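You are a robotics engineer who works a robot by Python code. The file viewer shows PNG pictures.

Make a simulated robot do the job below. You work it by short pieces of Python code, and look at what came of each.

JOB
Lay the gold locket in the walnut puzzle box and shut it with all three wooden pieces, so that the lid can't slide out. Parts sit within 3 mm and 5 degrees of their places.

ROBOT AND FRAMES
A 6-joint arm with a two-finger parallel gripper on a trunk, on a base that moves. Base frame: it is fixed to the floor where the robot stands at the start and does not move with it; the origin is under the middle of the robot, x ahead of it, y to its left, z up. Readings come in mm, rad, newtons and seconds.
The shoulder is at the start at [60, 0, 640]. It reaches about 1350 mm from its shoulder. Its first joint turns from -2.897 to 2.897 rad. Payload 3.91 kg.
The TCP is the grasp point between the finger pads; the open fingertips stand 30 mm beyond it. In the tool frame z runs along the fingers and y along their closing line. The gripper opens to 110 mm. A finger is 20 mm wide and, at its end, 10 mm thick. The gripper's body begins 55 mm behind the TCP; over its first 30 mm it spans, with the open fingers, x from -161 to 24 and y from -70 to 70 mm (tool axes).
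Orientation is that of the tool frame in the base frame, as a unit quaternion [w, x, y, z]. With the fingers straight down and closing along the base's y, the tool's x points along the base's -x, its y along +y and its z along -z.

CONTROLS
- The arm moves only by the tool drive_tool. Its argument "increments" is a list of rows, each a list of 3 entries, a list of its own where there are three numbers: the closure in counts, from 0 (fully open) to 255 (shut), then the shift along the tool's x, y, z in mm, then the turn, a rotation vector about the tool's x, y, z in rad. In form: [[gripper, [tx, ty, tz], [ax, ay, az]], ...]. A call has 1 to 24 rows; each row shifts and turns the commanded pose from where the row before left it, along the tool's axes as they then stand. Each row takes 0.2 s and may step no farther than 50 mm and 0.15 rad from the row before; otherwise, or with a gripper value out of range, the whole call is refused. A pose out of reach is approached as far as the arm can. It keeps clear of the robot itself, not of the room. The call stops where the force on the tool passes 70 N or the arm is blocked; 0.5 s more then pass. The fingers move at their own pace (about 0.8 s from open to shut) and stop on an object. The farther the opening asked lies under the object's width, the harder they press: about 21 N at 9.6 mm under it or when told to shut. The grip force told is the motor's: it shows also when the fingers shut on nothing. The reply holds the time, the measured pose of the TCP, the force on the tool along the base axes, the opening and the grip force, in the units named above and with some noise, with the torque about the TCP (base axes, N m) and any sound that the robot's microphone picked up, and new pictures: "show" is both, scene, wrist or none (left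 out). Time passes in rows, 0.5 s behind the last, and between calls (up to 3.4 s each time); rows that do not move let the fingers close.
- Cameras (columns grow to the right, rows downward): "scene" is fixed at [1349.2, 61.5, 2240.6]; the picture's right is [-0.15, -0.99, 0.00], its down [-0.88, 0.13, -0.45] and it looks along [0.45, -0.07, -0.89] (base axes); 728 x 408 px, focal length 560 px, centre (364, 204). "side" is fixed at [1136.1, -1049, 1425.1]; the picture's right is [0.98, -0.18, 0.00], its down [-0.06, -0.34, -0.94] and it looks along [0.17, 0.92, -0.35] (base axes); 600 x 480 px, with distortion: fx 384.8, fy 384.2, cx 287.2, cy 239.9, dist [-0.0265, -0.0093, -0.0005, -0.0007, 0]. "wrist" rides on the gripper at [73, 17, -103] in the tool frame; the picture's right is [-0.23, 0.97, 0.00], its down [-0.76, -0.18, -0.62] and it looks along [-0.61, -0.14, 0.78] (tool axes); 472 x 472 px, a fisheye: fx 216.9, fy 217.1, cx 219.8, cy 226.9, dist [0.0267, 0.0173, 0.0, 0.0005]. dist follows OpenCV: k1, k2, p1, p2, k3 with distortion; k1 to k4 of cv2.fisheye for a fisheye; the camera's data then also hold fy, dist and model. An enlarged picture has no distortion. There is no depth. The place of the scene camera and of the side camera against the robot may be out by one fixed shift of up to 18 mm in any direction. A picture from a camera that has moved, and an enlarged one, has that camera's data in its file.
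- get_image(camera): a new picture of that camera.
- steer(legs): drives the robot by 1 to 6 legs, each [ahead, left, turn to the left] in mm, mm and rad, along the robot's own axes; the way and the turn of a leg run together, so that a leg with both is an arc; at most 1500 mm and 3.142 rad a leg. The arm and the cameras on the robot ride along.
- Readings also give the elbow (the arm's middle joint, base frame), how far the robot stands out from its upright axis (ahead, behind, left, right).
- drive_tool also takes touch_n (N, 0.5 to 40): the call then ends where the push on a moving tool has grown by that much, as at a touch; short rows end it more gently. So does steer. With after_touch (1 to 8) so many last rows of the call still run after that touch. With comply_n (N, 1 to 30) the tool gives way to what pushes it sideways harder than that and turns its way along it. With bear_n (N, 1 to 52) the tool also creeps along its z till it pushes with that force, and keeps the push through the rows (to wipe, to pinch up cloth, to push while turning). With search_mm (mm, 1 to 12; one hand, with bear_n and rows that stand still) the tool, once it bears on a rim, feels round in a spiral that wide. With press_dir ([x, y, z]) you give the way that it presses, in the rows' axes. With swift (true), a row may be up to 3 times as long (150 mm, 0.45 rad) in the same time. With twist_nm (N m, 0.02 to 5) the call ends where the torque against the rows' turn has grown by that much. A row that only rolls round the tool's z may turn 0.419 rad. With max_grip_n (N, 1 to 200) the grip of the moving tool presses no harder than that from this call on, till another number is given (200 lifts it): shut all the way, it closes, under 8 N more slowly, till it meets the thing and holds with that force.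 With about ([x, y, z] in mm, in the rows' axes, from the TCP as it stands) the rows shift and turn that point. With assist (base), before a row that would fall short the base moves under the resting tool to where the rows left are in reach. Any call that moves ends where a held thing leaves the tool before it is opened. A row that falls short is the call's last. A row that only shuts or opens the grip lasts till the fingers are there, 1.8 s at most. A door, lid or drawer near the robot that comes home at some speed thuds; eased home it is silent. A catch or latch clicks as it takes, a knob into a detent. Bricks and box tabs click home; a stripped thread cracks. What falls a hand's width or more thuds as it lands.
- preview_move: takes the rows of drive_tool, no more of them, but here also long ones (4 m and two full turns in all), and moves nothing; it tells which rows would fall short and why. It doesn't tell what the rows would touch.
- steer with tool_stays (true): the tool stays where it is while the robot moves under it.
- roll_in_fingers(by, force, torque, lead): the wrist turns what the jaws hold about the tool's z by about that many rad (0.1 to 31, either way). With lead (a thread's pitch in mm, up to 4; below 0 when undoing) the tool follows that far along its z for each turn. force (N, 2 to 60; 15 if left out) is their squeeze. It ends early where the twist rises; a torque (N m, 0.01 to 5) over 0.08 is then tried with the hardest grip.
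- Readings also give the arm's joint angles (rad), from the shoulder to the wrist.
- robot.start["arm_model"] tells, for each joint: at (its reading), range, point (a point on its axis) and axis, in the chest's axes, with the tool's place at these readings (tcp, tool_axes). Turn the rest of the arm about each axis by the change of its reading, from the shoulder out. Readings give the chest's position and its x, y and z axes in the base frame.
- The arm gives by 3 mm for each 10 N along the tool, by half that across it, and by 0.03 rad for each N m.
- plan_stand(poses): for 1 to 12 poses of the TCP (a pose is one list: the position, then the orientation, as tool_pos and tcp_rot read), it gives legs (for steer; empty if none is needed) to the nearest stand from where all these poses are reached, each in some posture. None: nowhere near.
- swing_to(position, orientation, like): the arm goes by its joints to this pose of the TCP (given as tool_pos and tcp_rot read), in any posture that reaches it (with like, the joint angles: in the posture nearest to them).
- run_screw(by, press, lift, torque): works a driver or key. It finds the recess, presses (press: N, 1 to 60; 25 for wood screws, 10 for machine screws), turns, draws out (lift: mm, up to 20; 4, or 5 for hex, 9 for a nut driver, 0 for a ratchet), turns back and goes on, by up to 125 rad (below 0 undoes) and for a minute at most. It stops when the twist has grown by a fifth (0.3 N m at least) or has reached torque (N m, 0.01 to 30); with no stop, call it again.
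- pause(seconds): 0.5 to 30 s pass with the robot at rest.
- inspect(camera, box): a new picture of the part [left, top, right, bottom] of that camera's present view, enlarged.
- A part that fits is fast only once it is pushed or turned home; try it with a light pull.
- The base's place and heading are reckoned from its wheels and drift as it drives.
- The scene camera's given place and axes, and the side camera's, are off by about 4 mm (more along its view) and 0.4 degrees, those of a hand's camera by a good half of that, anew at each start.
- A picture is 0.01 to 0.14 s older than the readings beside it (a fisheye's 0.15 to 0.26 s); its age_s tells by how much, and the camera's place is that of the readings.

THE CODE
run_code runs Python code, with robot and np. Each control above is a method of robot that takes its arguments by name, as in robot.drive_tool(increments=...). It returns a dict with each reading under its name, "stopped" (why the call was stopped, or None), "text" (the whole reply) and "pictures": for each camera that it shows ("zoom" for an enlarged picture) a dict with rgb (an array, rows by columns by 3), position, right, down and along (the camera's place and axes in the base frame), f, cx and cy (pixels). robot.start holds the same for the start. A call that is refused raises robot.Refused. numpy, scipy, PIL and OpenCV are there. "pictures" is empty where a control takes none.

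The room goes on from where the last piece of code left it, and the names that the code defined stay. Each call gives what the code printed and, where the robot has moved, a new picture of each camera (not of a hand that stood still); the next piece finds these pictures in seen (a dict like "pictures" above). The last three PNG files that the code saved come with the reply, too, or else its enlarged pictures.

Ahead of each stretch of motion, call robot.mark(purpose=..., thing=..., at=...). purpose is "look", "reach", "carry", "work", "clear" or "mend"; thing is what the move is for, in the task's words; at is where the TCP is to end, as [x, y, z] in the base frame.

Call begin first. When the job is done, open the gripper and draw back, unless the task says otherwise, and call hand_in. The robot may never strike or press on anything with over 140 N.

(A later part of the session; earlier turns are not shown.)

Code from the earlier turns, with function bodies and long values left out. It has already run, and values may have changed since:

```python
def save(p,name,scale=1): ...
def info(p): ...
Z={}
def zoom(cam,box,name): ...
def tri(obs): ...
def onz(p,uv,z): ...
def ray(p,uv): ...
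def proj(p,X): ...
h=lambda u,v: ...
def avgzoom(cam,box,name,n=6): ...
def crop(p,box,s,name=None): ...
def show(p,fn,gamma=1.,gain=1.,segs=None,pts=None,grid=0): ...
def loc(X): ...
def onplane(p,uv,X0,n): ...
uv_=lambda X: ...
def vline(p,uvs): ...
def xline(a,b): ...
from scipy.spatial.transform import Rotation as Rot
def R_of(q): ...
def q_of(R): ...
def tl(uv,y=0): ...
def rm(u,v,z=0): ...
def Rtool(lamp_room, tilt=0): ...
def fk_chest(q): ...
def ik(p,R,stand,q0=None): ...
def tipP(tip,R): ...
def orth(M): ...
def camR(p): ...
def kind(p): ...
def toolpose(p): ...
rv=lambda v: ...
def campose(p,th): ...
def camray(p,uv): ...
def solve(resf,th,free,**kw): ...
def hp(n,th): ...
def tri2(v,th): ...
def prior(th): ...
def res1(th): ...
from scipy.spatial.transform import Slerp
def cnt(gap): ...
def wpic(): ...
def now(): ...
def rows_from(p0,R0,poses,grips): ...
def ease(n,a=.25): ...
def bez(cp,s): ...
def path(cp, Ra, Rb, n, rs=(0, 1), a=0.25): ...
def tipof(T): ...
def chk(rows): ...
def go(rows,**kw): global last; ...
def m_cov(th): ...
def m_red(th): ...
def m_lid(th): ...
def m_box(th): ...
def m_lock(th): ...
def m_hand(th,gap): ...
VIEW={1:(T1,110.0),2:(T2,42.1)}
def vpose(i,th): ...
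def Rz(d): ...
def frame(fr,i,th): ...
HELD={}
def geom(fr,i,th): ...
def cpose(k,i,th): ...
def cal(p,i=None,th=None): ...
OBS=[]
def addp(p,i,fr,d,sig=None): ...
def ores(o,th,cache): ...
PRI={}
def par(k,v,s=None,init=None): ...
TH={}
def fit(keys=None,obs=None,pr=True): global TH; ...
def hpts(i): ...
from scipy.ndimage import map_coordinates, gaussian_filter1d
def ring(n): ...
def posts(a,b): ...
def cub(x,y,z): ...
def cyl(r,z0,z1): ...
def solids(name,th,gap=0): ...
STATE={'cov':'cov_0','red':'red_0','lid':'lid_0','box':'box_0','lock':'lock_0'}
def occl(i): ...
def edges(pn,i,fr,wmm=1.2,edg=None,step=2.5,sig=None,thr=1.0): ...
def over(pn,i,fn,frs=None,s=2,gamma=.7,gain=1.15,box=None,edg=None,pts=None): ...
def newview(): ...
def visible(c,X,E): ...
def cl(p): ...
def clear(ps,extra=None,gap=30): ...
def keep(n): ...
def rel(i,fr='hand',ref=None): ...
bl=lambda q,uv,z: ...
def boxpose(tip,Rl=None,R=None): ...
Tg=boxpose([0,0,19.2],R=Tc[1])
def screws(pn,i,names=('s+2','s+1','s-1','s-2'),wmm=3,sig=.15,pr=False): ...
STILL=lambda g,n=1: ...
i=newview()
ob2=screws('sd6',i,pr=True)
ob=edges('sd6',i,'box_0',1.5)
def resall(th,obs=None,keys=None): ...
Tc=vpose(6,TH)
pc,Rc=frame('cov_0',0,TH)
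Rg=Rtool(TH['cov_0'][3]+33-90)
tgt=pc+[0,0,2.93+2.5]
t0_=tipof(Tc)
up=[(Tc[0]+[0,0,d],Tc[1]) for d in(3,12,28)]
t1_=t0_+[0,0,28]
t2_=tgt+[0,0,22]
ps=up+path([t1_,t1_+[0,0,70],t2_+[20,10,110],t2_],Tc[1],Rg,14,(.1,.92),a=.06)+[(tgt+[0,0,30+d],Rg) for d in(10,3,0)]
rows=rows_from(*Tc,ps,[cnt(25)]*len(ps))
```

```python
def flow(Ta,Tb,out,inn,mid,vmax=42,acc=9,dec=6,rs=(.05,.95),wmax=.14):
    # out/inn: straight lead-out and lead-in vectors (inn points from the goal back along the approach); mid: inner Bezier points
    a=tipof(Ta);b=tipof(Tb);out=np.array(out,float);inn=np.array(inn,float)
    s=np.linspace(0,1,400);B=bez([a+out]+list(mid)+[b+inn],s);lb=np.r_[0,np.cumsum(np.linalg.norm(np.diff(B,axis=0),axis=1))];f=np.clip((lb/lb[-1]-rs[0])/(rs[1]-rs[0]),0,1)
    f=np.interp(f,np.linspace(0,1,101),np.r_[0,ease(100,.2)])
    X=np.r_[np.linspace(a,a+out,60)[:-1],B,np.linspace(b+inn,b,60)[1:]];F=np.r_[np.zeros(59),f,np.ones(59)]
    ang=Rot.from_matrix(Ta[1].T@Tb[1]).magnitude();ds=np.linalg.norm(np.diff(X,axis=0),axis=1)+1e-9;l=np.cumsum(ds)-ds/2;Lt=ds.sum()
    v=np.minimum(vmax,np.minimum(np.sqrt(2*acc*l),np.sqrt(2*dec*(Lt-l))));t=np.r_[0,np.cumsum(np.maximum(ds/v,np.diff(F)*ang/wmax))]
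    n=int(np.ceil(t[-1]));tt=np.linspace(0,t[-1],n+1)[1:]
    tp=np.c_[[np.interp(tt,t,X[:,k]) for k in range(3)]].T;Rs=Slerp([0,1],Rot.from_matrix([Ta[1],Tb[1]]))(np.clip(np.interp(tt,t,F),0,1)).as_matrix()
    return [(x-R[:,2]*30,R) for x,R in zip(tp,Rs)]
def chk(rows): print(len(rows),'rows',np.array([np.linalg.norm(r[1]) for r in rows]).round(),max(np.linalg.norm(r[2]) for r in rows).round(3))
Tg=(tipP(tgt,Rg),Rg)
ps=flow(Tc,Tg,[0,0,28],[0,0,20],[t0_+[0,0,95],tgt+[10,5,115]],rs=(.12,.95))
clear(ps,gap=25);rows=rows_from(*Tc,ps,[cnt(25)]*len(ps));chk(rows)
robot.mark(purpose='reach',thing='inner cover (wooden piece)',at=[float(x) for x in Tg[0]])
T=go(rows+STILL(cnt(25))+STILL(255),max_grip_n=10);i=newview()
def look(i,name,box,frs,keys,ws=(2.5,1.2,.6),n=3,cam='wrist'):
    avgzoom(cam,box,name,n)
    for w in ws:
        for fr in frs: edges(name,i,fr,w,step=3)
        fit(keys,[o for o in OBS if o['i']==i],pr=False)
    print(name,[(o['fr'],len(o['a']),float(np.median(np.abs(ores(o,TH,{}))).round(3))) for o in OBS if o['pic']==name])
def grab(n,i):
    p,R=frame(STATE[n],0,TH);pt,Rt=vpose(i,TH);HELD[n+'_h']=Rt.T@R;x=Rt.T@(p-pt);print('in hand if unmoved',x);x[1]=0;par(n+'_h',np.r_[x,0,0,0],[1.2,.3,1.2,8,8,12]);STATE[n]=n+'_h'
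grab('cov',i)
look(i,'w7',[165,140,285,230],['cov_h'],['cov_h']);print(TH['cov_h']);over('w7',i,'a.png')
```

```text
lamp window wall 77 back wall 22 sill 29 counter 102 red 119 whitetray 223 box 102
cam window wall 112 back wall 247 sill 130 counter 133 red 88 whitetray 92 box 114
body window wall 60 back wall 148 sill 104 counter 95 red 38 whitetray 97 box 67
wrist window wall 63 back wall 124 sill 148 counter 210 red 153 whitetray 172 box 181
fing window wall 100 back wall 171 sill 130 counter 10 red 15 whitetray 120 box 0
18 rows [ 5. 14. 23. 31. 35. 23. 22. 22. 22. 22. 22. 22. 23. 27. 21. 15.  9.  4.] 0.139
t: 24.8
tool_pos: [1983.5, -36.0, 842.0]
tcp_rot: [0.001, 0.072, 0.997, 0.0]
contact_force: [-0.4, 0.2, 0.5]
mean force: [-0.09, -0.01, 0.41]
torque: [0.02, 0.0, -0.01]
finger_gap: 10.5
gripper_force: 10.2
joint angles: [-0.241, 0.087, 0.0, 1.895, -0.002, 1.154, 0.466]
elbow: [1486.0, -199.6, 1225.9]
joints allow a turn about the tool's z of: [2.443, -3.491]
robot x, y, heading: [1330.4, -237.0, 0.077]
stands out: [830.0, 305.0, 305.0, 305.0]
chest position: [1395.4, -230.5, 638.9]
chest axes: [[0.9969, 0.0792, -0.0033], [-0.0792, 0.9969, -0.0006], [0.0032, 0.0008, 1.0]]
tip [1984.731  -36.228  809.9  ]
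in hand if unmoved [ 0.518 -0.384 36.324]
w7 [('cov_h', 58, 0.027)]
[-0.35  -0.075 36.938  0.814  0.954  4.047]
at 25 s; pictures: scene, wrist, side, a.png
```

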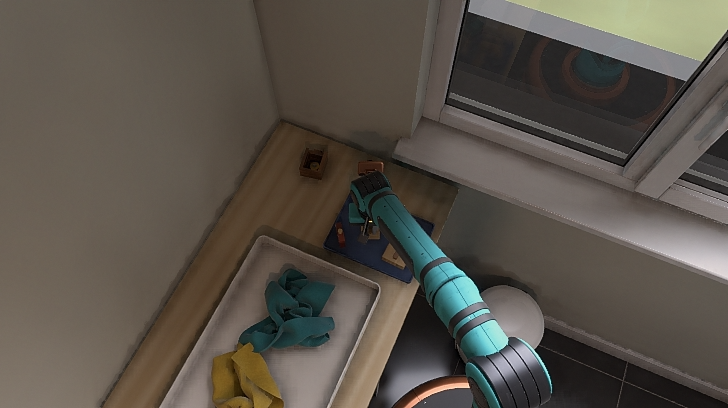

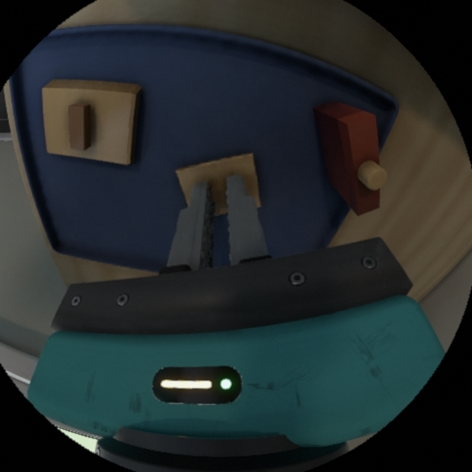

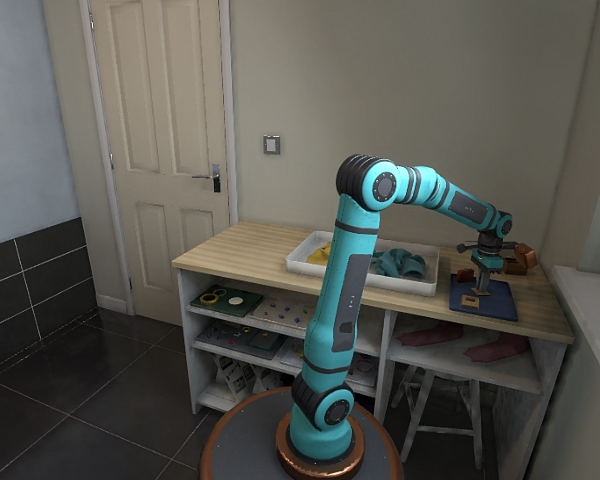

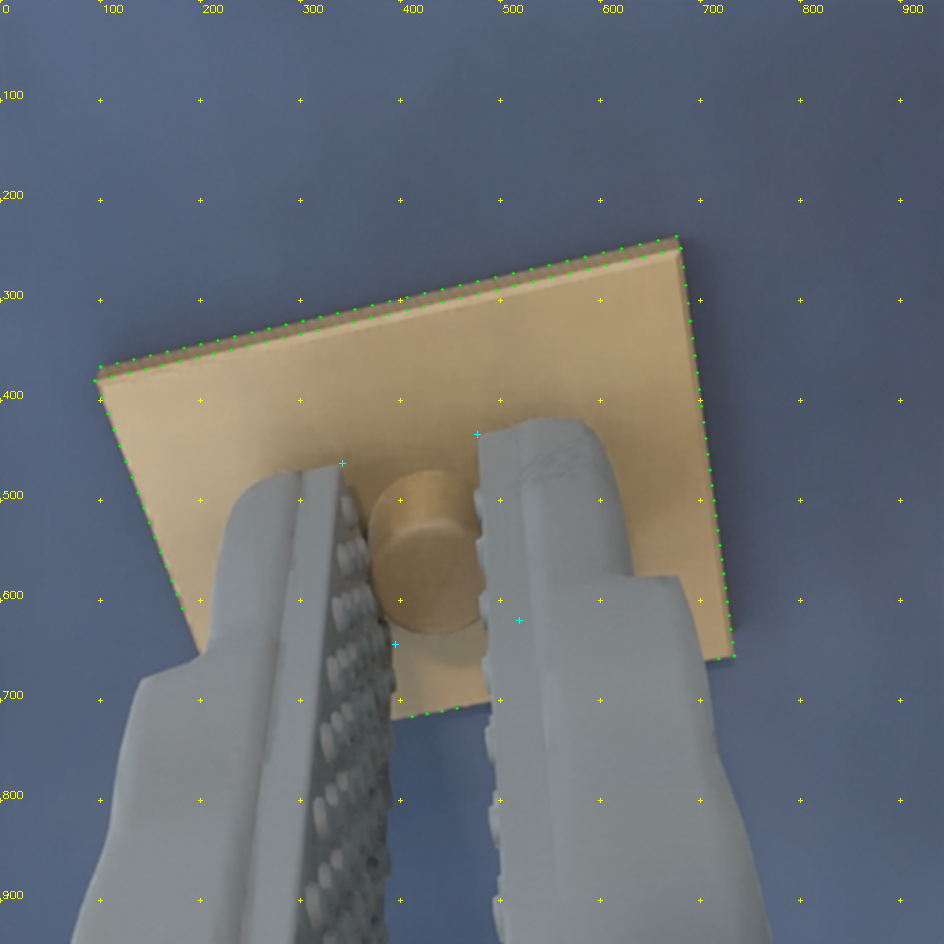

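```python
look(7,'w7l',[35,72,150,172],['lid_0'],['v7']);look(7,'w7r',[305,92,395,220],['red_0'],['v7'])
avgzoom('side',[455,245,520,312],'sd7',3);screws('sd7',7,pr=True);edges('sd7',7,'cov_h',1.)
avgzoom('scene',[293,142,335,184],'sc7',4)
for w in(1,.6): edges('sc7',7,'box_1',w,step=4);fit(pr=False)
for k in('w','fs','tilt','box_1','cov_h','v7'):print(k,TH[k])
print([(o['pic'],o['fr'],float(np.sqrt(np.mean(ores(o,TH,{})**2)).round(2))) for o in OBS if o['i']==7])
over('sc7',7,'c.png',s=2.5,box=[200,40,520,390],gamma=.6,gain=1.5)
def place(n,i,pl,Rl):
    # tool pose that puts held piece n at pose (pl,Rl) in the box frame
    pb,Rb=frame(STATE['box'],0,TH);e=TH[STATE[n]];Rh=HELD[STATE[n]]@rv(e[3:]/1000);R=Rb@Rl@Rh.T;return pb+Rb@np.array(pl,float)-R@e[:3],R
Tc=vpose(7,TH);print(tipof(Tc),tgt);Tg=place('cov',7,[0,0,47],Rz(180));print(np.degrees(Rot.from_matrix(Tg[1]@Tc[1].T).as_rotvec()))
ps=flow(Tc,Tg,[0,0,20],[0,0,10],[tipof(Tc)+[0,0,100],tipof(Tg)+[0,0,55]],rs=(.1,.85));clear(ps,cub([-21,21],[-26,26],[37]),11)
rows=rows_from(*Tc,ps,[255]*len(ps));chk(rows)
```

```text
w7l [('lid_0', 105, 0.058)]
w7r [('red_0', 105, 0.035)]
s+2 [ 0.093 -0.067] 77.89949776129401
s+1 [ 0.086 -0.089] 60.92930054649191
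s-1 [0.054 0.095] 56.33112747949649
s-2 [0.076 0.166] 59.74921763841197
w [-0.409 -0.751  7.197 -0.519  0.099 -1.32 ]
fs [-0.377 -1.108  6.644]
tilt [-1.101 -1.221]
box_1 [2215.493   95.453  800.324  -22.504]
cov_h [-0.238 -0.05  36.672  0.58  -0.188  3.566]
v7 [-0.194 -0.161  0.558 -0.492 -0.425 -0.763]
[('w7', 'cov_h', 0.04), ('w7l', 'lid_0', 0.07), ('w7r', 'red_0', 0.05), ('sd7', 'hand', 0.04), ('sd7', 'cov_h', 0.13), ('sc7', 'box_1', 0.12)]
[1983.964  -36.292  811.508] [1983.591  -36.427  810.055]
[-0.078  0.085 75.884]
lamp window wall 73 back wall 20 sill 30 counter 108 red 122 whitetray 223 box 125
cam window wall 112 back wall 246 sill 143 counter 139 red 93 whitetray 98 box 141
body window wall 60 back wall 146 sill 103 counter 101 red 45 whitetray 100 box 96
wrist window wall 63 back wall 123 sill 153 counter 216 red 160 whitetray 178 box 210
fing window wall 107 back wall 171 sill 137 counter 16 red 23 whitetray 123 box 10
held window wall 95 back wall 158 sill 125 counter 9 red 8 whitetray 109 box 3
18 rows [ 5. 14. 22. 31. 24. 19. 19. 19. 19. 19. 19. 19. 25. 27. 21. 15.  9.  3.] 0.139
at 25 s; pictures: c.png
```

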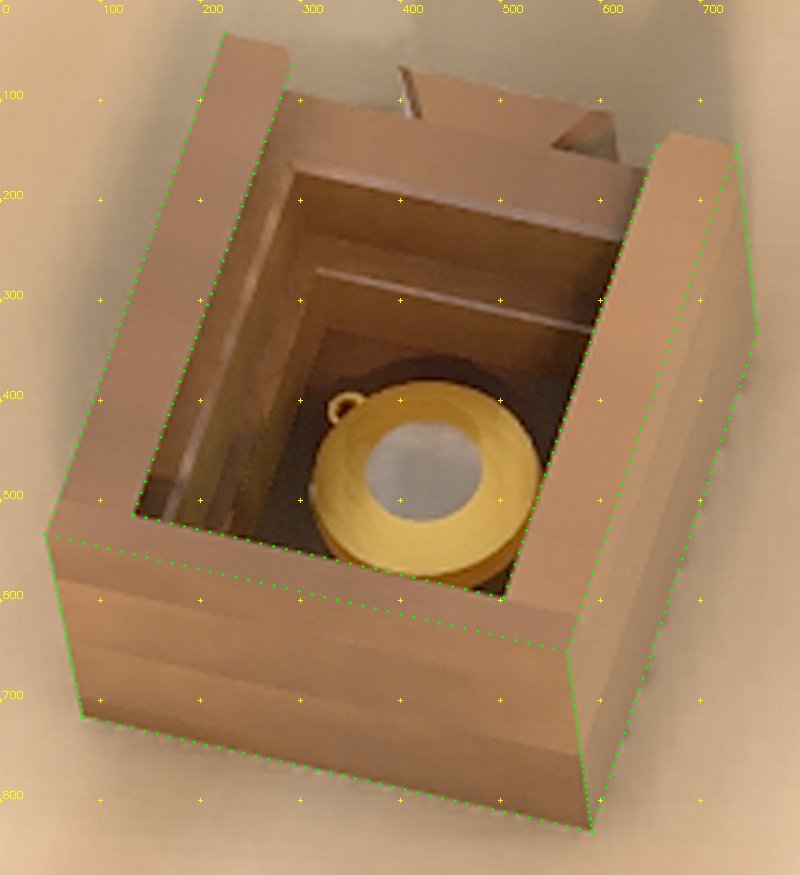

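```python
robot.mark(purpose='carry',thing='inner cover (wooden piece)',at=[float(x) for x in Tg[0]-[0,0,29]])
T=go(rows+STILL(255,2));i=newview()
def showrel(i,n,Rl):
    p,R=rel(i,STATE[n]);print(n,'in box frame',p,'rot err mrad',1000*Rot.from_matrix(R@Rl.T).as_rotvec())
look(i,'w8',[155,112,278,228],['box_1','cov_h'],['v%d'%i,'cov_h']);showrel(i,'cov',Rz(180))
avgzoom('side',[490,218,552,280],'sd8',3);screws('sd8',i,pr=True);edges('sd8',i,'cov_h',1.);fit(pr=False);showrel(i,'cov',Rz(180));print(TH['cov_h'],TH['v%d'%i])
over('w8',i,'a.png',gamma=.6,gain=1.3);over('sd8',i,'b.png',s=2.5,box=[100,180,420,479])
```

```text
t: 29.4
tool_pos: [2216.9, 95.6, 882.6]
tcp_rot: [0.0, -0.553, 0.833, -0.002]
contact_force: [0.0, 0.6, -0.8]
mean force: [0.13, 0.25, -0.29]
torque: [0.01, -0.02, 0.01]
finger_gap: 10.5
gripper_force: 10.1
joint angles: [-0.3, 0.513, 0.0, 1.215, -0.005, 1.408, -0.792]
elbow: [1701.8, -109.4, 1135.0]
joints allow a turn about the tool's z of: [3.665, -2.094]
robot x, y, heading: [1330.4, -237.0, 0.077]
stands out: [1010.0, 304.0, 421.0, 305.0]
chest position: [1396.8, -230.6, 640.7]
chest axes: [[0.9968, 0.0792, -0.0052], [-0.0792, 0.9969, -0.0014], [0.0051, 0.0018, 1.0]]
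tip [2215.151   94.66   852.927]
w8 [('box_1', 138, 0.016), ('cov_h', 58, 0.012)]
cov in box frame [ 0.743  0.291 45.201] rot err mrad [-2.957 -0.689 -6.136]
s+2 [0.023 0.018] 98.11455118833068
s+1 [-0.042  0.027] 89.95694501122551
s-1 [0.023 0.104] 89.0422172656986
s-2 [-0.107  0.012] 83.96796674452511
cov in box frame [ 0.781  0.196 45.364] rot err mrad [-2.7   -0.61  -6.734]
[-0.329  0.038 36.783 -2.712 -0.001  3.798] [ 0.104 -0.017 -0.102 -0.63   0.203 -0.283]
at 29 s; pictures: scene, wrist, side, a.png, b.png
```

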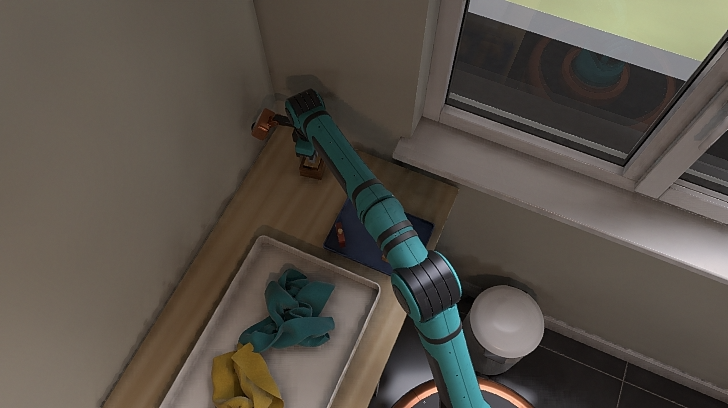

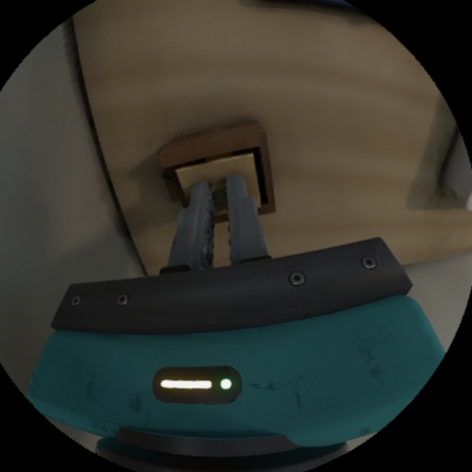

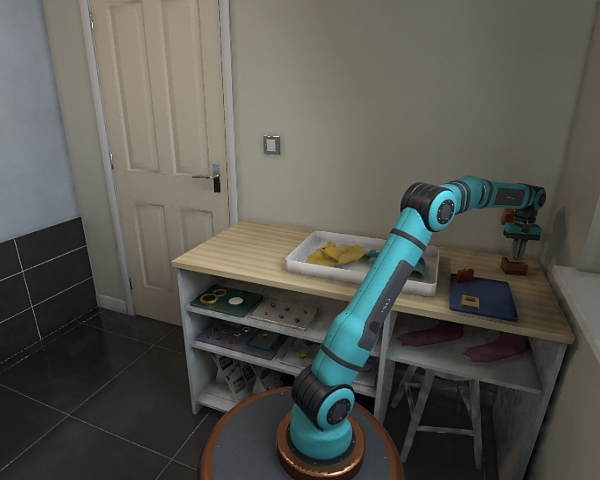

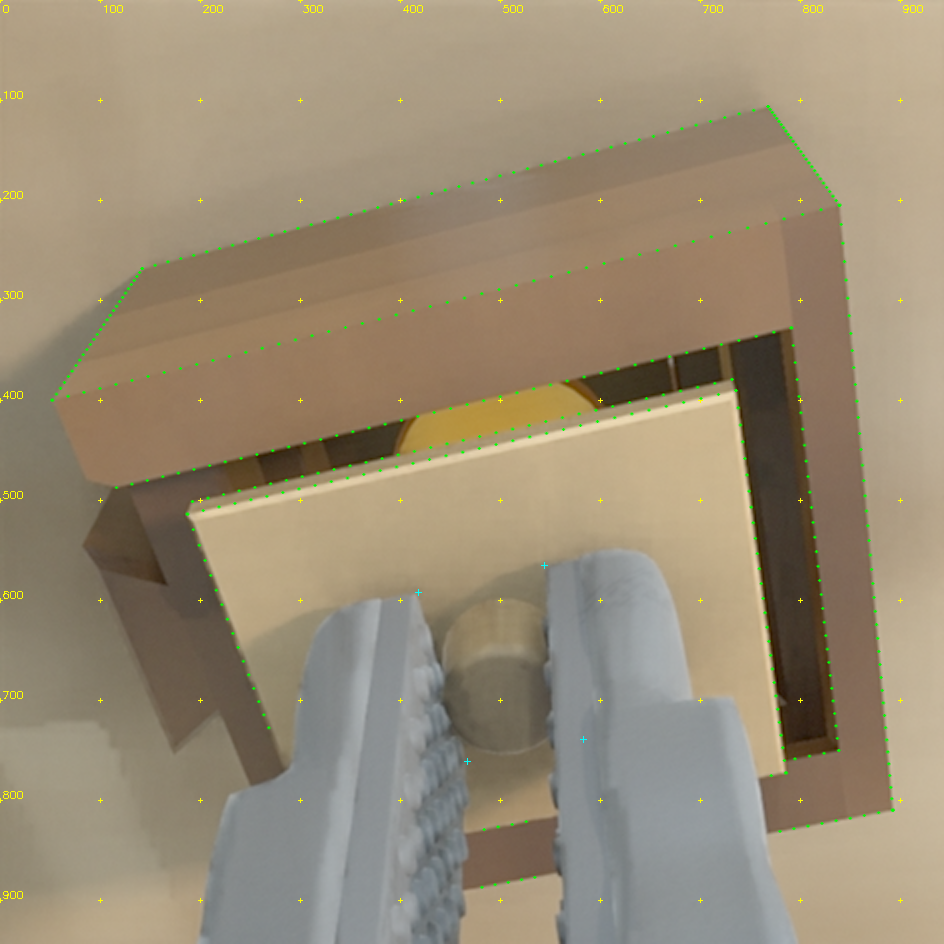

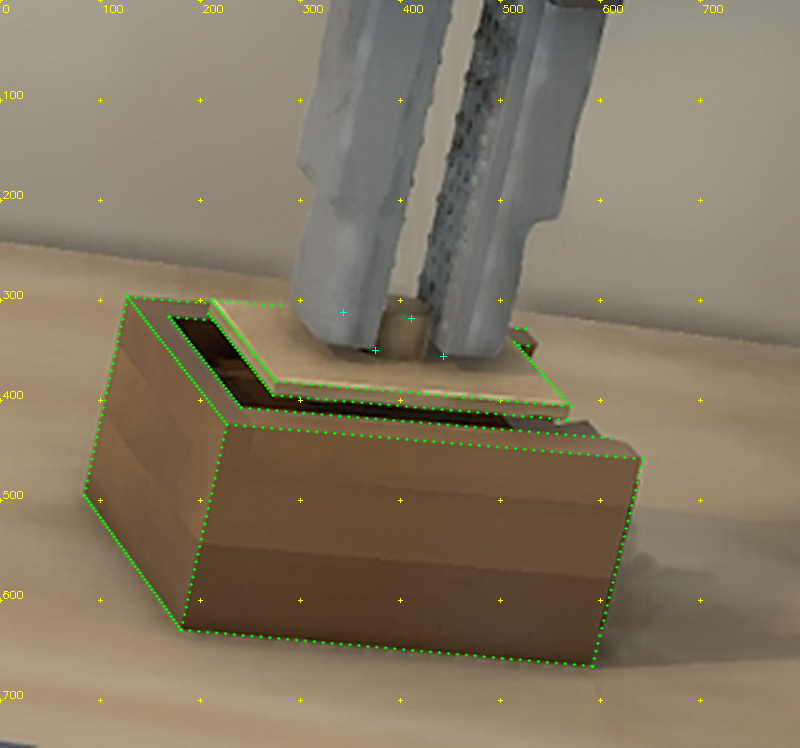

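```python
def nudge(i,deltas,rot=(0,0,0),grip=255,nrot=2,about=None):
    # cumulative offsets in the box frame; the turn (mrad, box frame) is about the held piece's origin
    pb,Rb=frame(STATE['box'],0,TH);p,R=vpose(i,TH);c=p+30*R[:,2] if about is None else frame(STATE[about],i,TH)[0];ps=[]
    for k,d in enumerate(deltas):
        G=rv(Rb@np.array(rot,float)/1000*min(1,(k+1)/nrot));ps.append((c+G@(p-c)+Rb@np.array(d,float),G@R))
    return rows_from(p,R,ps,[grip]*len(ps))
rows=nudge(8,[[-.6,.15,-2.5],[-1.3,.3,-6],[-1.3,.3,-9],[-1.3,.3,-10.7]],(0,0,4),about='cov')
T=go(rows+STILL(255,2),touch_n=3);i=newview()
look(i,'w9',[150,115,284,238],['box_1','cov_h'],['v%d'%i]);showrel(i,'cov',Rz(180))
over('w9',i,'a.png',gamma=.6,gain=1.3,edg=ring('i'))
```

```text
t: 30.8
tool_pos: [2214.2, 96.3, 873.1]
tcp_rot: [-0.001, -0.556, 0.831, -0.002]
contact_force: [-0.4, 0.0, -1.1]
mean force: [0.04, -0.03, 0.04]
torque: [0.02, -0.08, 0.0]
finger_gap: 10.5
gripper_force: 10.2
joint angles: [-0.302, 0.513, 0.0, 1.234, -0.005, 1.391, -0.799]
elbow: [1701.4, -110.7, 1136.7]
joints allow a turn about the tool's z of: [3.665, -2.094]
robot x, y, heading: [1330.4, -237.0, 0.077]
stands out: [1008.0, 304.0, 422.0, 305.0]
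chest position: [1396.8, -230.6, 640.7]
chest axes: [[0.9968, 0.0792, -0.0052], [-0.0792, 0.9969, -0.0013], [0.0051, 0.0017, 1.0]]
tip [2214.762   96.121  842.293]
w9 [('box_1', 131, 0.023), ('cov_h', 41, 0.204)]
cov in box frame [-1.201 -0.097 35.581] rot err mrad [-4.068 -0.858  1.724]
at 31 s; pictures: scene, wrist, side, a.png
```

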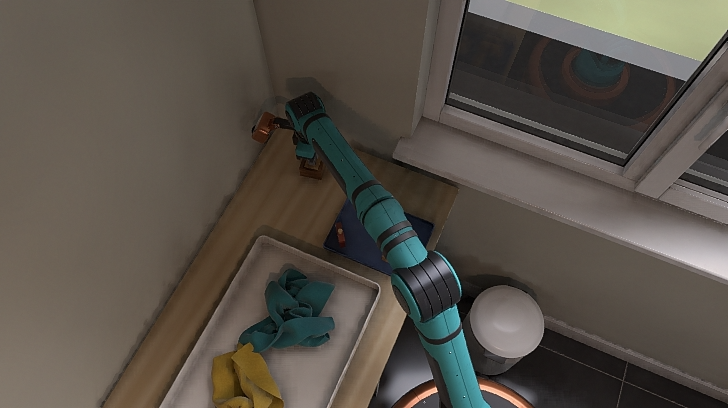

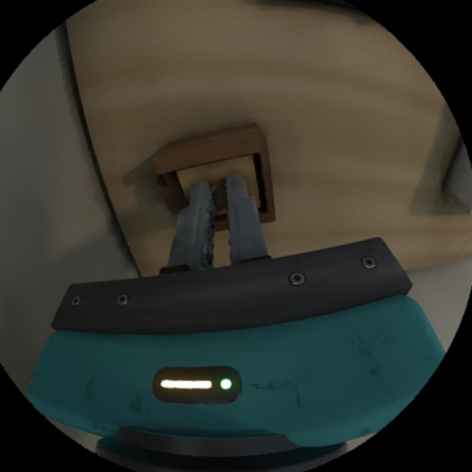

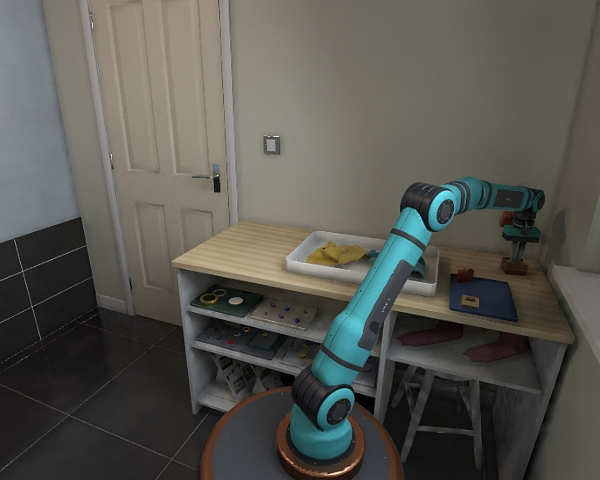

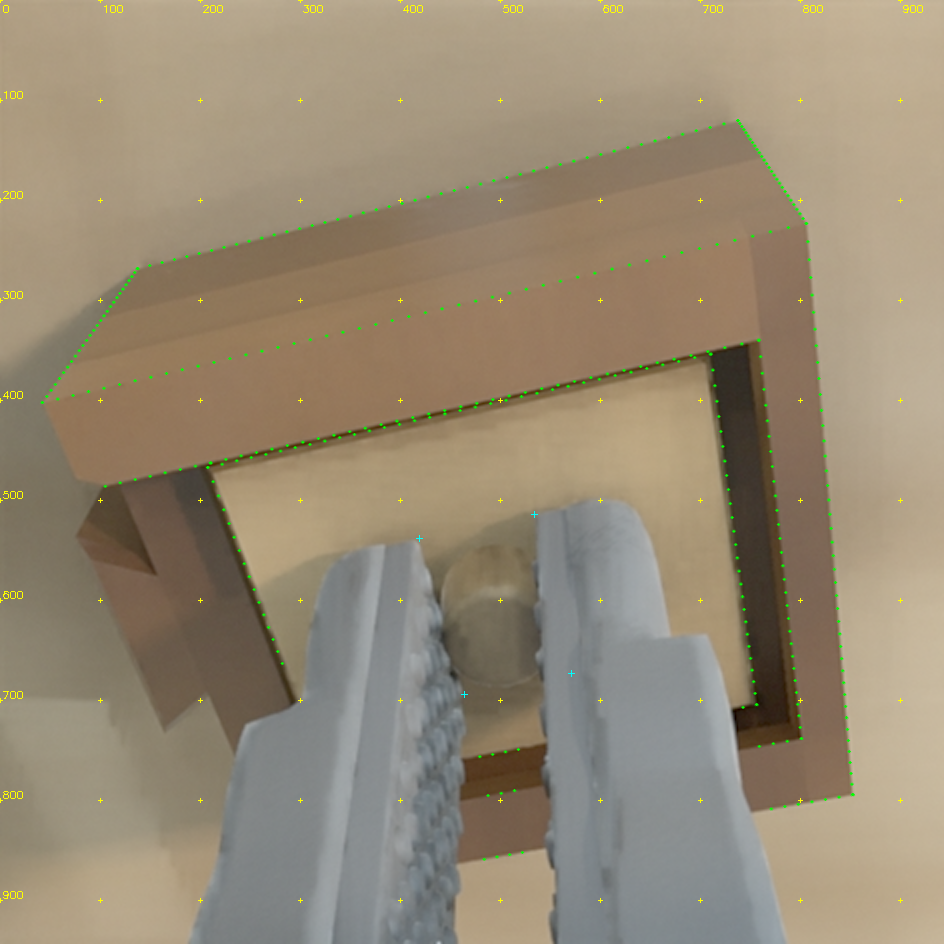

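```python
OBS[:]=[o for o in OBS if not(o['pic']=='w9' and o['fr']=='cov_h')]
rows=nudge(9,[[.9,.3,-z] for z in(.8,1.8,3,4.5,6.5,9,11.5,13.5,15,16.2,17.1,17.8,18.4)],about='cov')
T=go(rows+STILL(255,2),touch_n=2.5);i=newview()
look(i,'w10',[140,120,292,256],['box_1'],['v%d'%i]);showrel(i,'cov',Rz(180))
over('w10',i,'a.png',gamma=.55,gain=1.4)
```

```text
t: 34.0
tool_pos: [2215.7, 96.6, 856.4]
tcp_rot: [-0.001, -0.556, 0.831, -0.002]
contact_force: [0.0, -0.5, 0.3]
torque: [-0.04, -0.07, -0.01]
finger_gap: 10.5
gripper_force: 10.4
joint angles: [-0.302, 0.518, 0.0, 1.257, -0.005, 1.363, -0.799]
elbow: [1701.4, -105.4, 1132.3]
joints allow a turn about the tool's z of: [3.665, -2.094]
robot x, y, heading: [1330.4, -237.0, 0.077]
stands out: [1008.0, 304.0, 422.0, 305.0]
chest position: [1396.8, -230.6, 640.7]
chest axes: [[0.9969, 0.0791, -0.0053], [-0.0791, 0.9969, -0.0013], [0.0051, 0.0017, 1.0]]
stopped in row 13: the force on the tool changed by as much as was asked; the commanded pose now lies on the row's line, as far along as the tool got
tip [2215.439   95.948  825.355]
w10 [('box_1', 129, 0.021)]
cov in box frame [-0.522 -0.258 18.913] rot err mrad [-3.868 -0.817  2.522]
at 34 s; pictures: scene, wrist, side, a.png
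```

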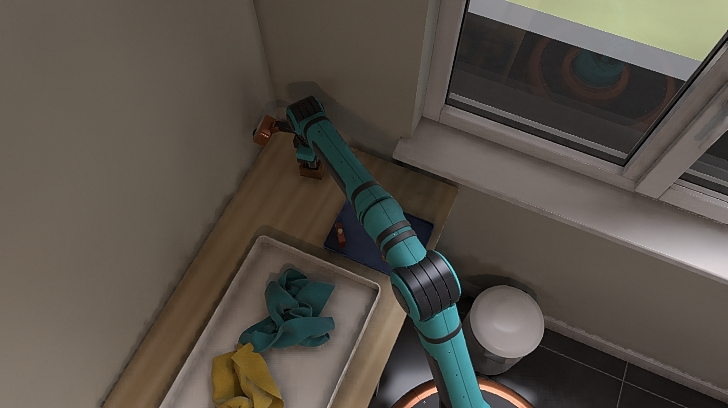

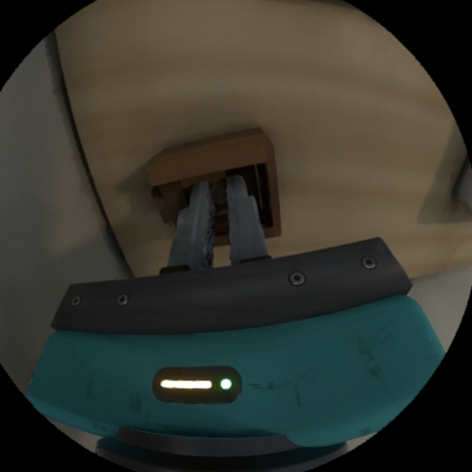

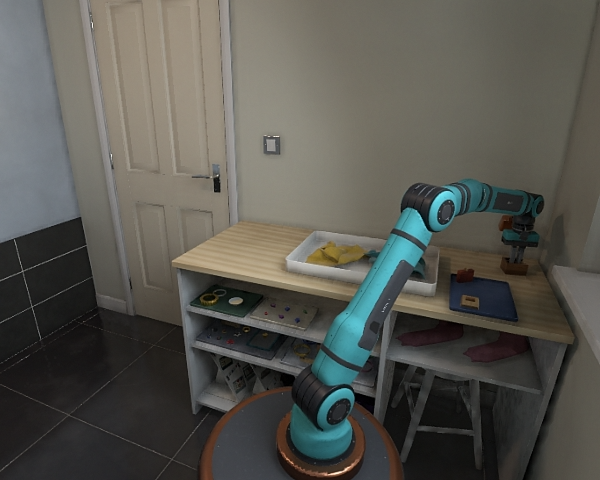

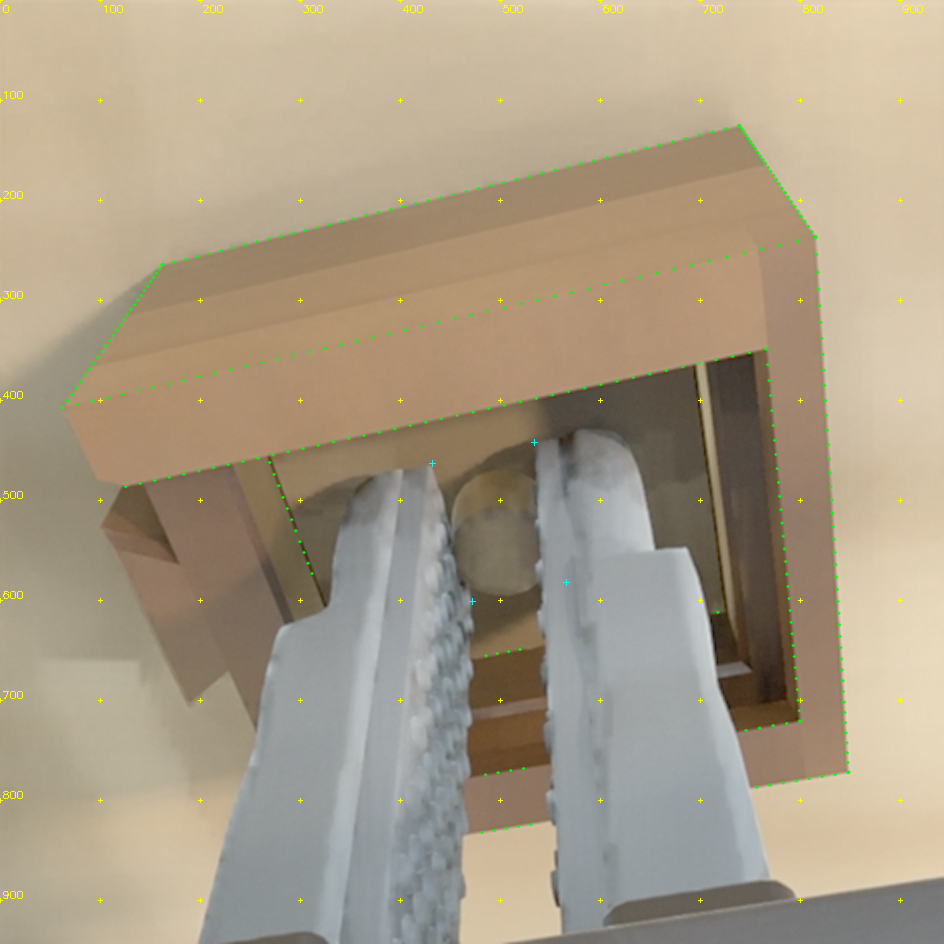

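```python
Tc=vpose(10,TH);pl,Rl_=frame('lid_0',0,TH);Rg=Rtool(TH['lid_0'][3]+33,50)
def lidgrasp(dz): return pl+[0,0,9.84+dz]-Rg@[10,0,30],Rg
Tg=lidgrasp(1.8+6)
# clearances at the later insertion poses
pb,Rb=frame('box_1',0,TH);Ri=Rtool(TH['box_1'][3]+33,50)
clear([(pb+Rb@[x,0,33.2+9.84+1.8]-Ri@[10,0,30],Ri) for x in(72,40,2.5)],gap=27);print()
ps=flow(Tc,Tg,[0,0,24],[0,0,10],[tipof(Tc)+[0,0,90],tipof(Tg)+[10,10,95]],rs=(.1,.93))
g=[cnt(20)]*3+[cnt(42)]*(len(ps)-3)
clear(ps,gap=42);rows=rows_from(*Tc,ps,g);chk(rows);print(robot.preview_move(increments=rows)['text'])
```

```text
lamp window wall 25 back wall 131 sill 202 counter 202 red 214 whitetray 267 box 159
cam window wall 194 back wall 162 sill 242 counter 65 red 123 whitetray 92 box 37
body window wall 83 back wall 119 sill 165 counter 86 red 99 whitetray 155 box 46
wrist window wall 158 back wall 136 sill 196 counter 134 red 117 whitetray 112 box 115
fing window wall 36 back wall 145 sill 201 counter 45 red 147 whitetray 203 box 1

lamp window wall 105 back wall 20 sill 183 counter 122 red 171 whitetray 141 box 107
cam window wall 112 back wall 245 sill 128 counter 42 red 156 whitetray 132 box 119
body window wall 61 back wall 146 sill 90 counter 63 red 114 whitetray 72 box 73
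wrist window wall 64 back wall 121 sill 163 counter 110 red 223 whitetray 175 box 187
fing window wall 92 back wall 168 sill 119 counter 22 red 41 whitetray 74 box 0
17 rows [ 5. 13. 20. 29. 38. 42. 42. 42. 42. 42. 38. 32. 25. 19. 14.  8.  3.] 0.132
every row is in reach
at 34 s; pictures: scene, wrist, side
```

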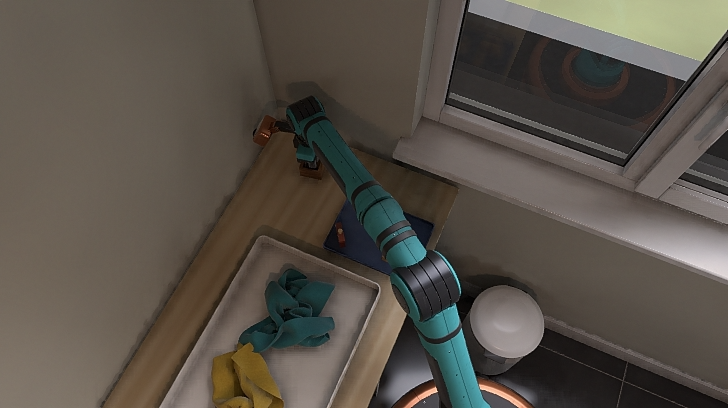

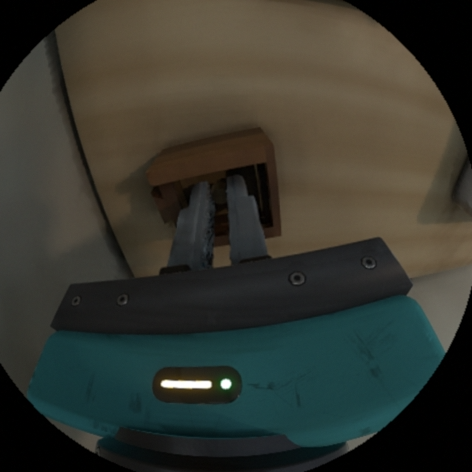

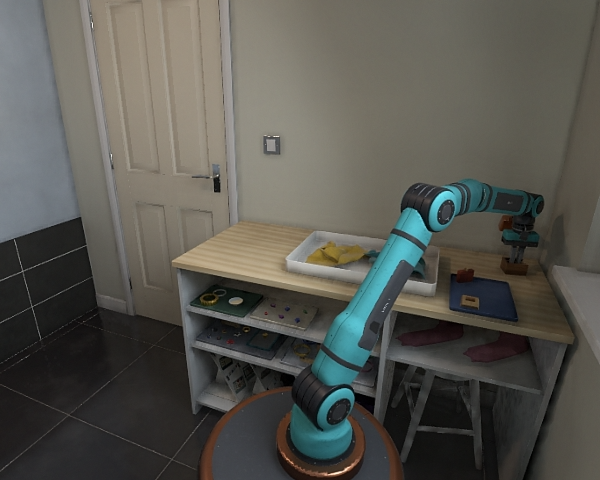

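```python
g=[cnt(20)]*6+[cnt(42)]*(len(ps)-6);rows=rows_from(*Tc,ps,g)
robot.mark(purpose='clear',thing='inner cover (wooden piece)',at=[float(x) for x in Tc[0]])
last=robot.drive_tool(increments=STILL(cnt(20)));print(last['finger_gap'],last['contact_force'])
assert last['finger_gap']>15
robot.mark(purpose='reach',thing='sliding lid (wooden piece)',at=[float(x) for x in lidgrasp(1.8)[0]])
T=go(rows+STILL(cnt(42),2));i=newview()
par('box_2',TH['box_1'],[2,2,2,1.5]);STATE['box']='box_2';par('cov_1',TH['box_1']+[0,0,18,0],[.5,.5,2,1]);STATE['cov']='cov_1'
look(i,'sc11',[293,142,335,184],['box_2','cov_1'],['box_2','cov_1'],cam='scene',ws=(1,.6));print(TH['box_2'],TH['cov_1'])
over('sc11',i,'c.png',s=2.5,box=[200,40,520,390],gamma=.6,gain=1.5)
```

```text
19.7 [0.1, -0.2, -0.2]
t: 39.3
tool_pos: [1895.1, -107.8, 847.1]
tcp_rot: [0.378, -0.414, 0.805, 0.194]
contact_force: [-1.1, -0.2, -0.8]
mean force: [-0.31, -0.35, -0.1]
torque: [0.01, -0.01, -0.02]
finger_gap: 41.8
gripper_force: 0.1
joint angles: [0.093, -0.215, 0.0, 2.34, 1.115, 0.78, -1.71]
elbow: [1310.6, -229.6, 1230.5]
joints allow a turn about the tool's z of: [4.712, -1.222]
robot x, y, heading: [1330.4, -237.0, 0.077]
stands out: [626.0, 305.0, 305.0, 305.0]
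chest position: [1395.0, -231.2, 638.7]
chest axes: [[0.9969, 0.0792, -0.0019], [-0.0792, 0.9969, 0.0], [0.0019, 0.0002, 1.0]]
tip [1908.95   -89.125  827.616]
sc11 [('box_2', 209, 0.049), ('cov_1', 27, 0.029)]
[2215.558   95.745  800.35   -22.528] [2215.426   95.616  818.211  -22.562]
at 39 s; pictures: scene, wrist, side, c.png
```

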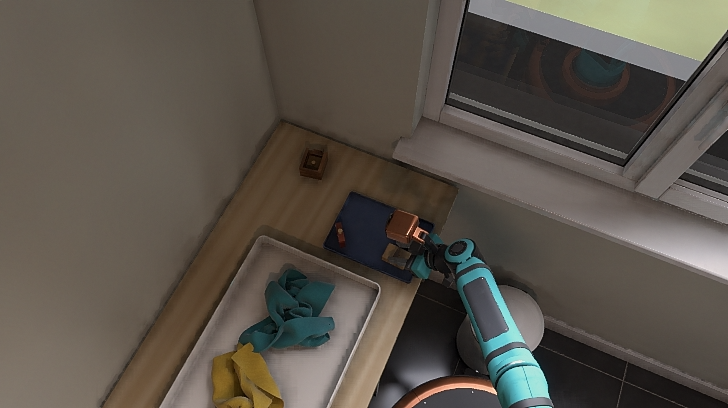

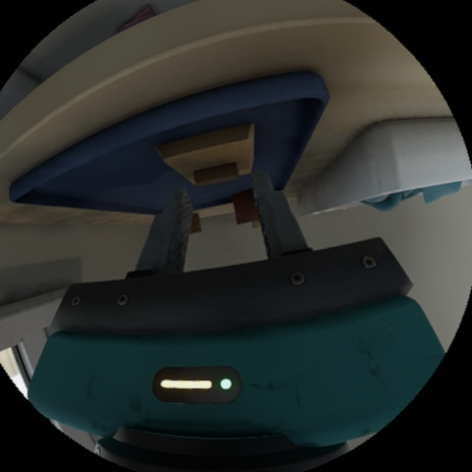

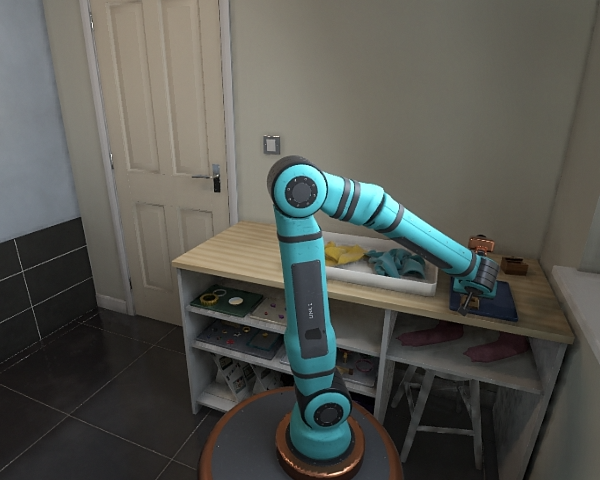

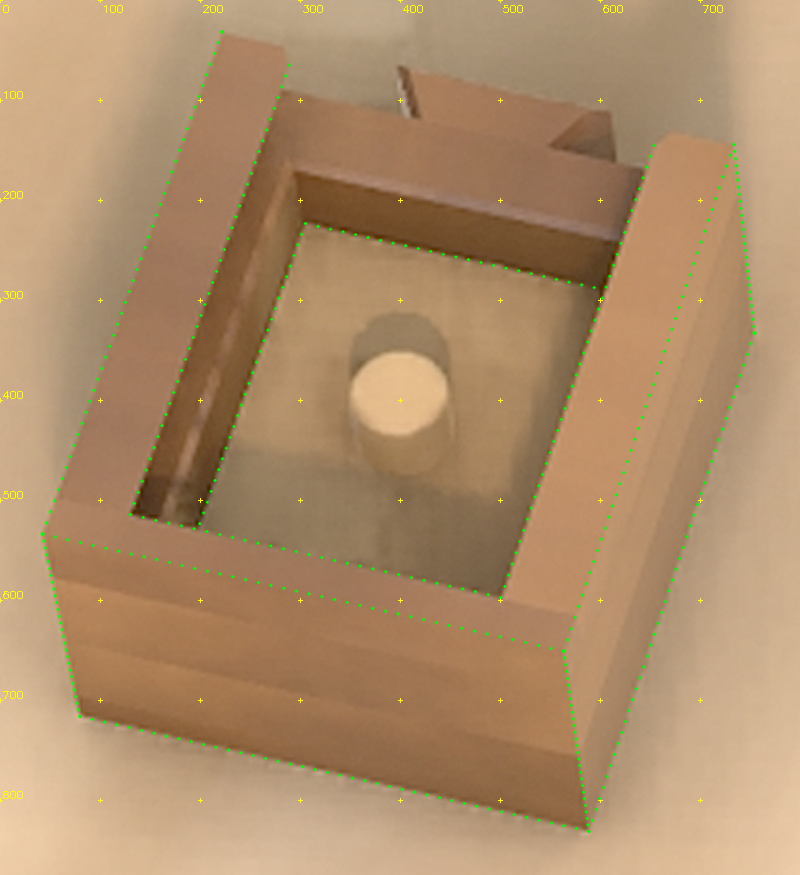

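```python
look(11,'w11',[148,112,275,235],['lid_0','red_0'],['v11'],n=4)
look(11,'sc11l',[372,232,440,285],['lid_0'],['v11'],cam='scene',ws=(.8,))
OBS[:]=[o for o in OBS if o['pic']!='sc11l']
print(rel(11,ref='lid_0'),TH['v11']);over('w11',11,'a.png',s=2.5,gamma=.6,gain=1.3,pts=[frame('lid_0',0,TH)[0]+frame('lid_0',0,TH)[1]@v for k,v in m_lid(TH).items() if k[0]=='h'])
p,R=vpose(11,TH);over('sc11l',11,'b.png',s=2.5,box=[100,0,600,408],pts=[p+R@v for k,v in m_hand(TH,41.8).items() if k[0]=='S'])
```

```text
w11 [('lid_0', 86, 0.086), ('red_0', 47, 0.108)]
sc11l [('lid_0', 84, 0.17)]
(array([ 6.558, -0.505, 24.158]), array([[-0.638,  0.   ,  0.77 ],
       [ 0.001,  1.   ,  0.   ],
       [-0.77 ,  0.001, -0.638]])) [-0.304 -2.073  0.826 -0.436 -2.629 -0.822]
at 39 s; pictures: a.png, b.png
```

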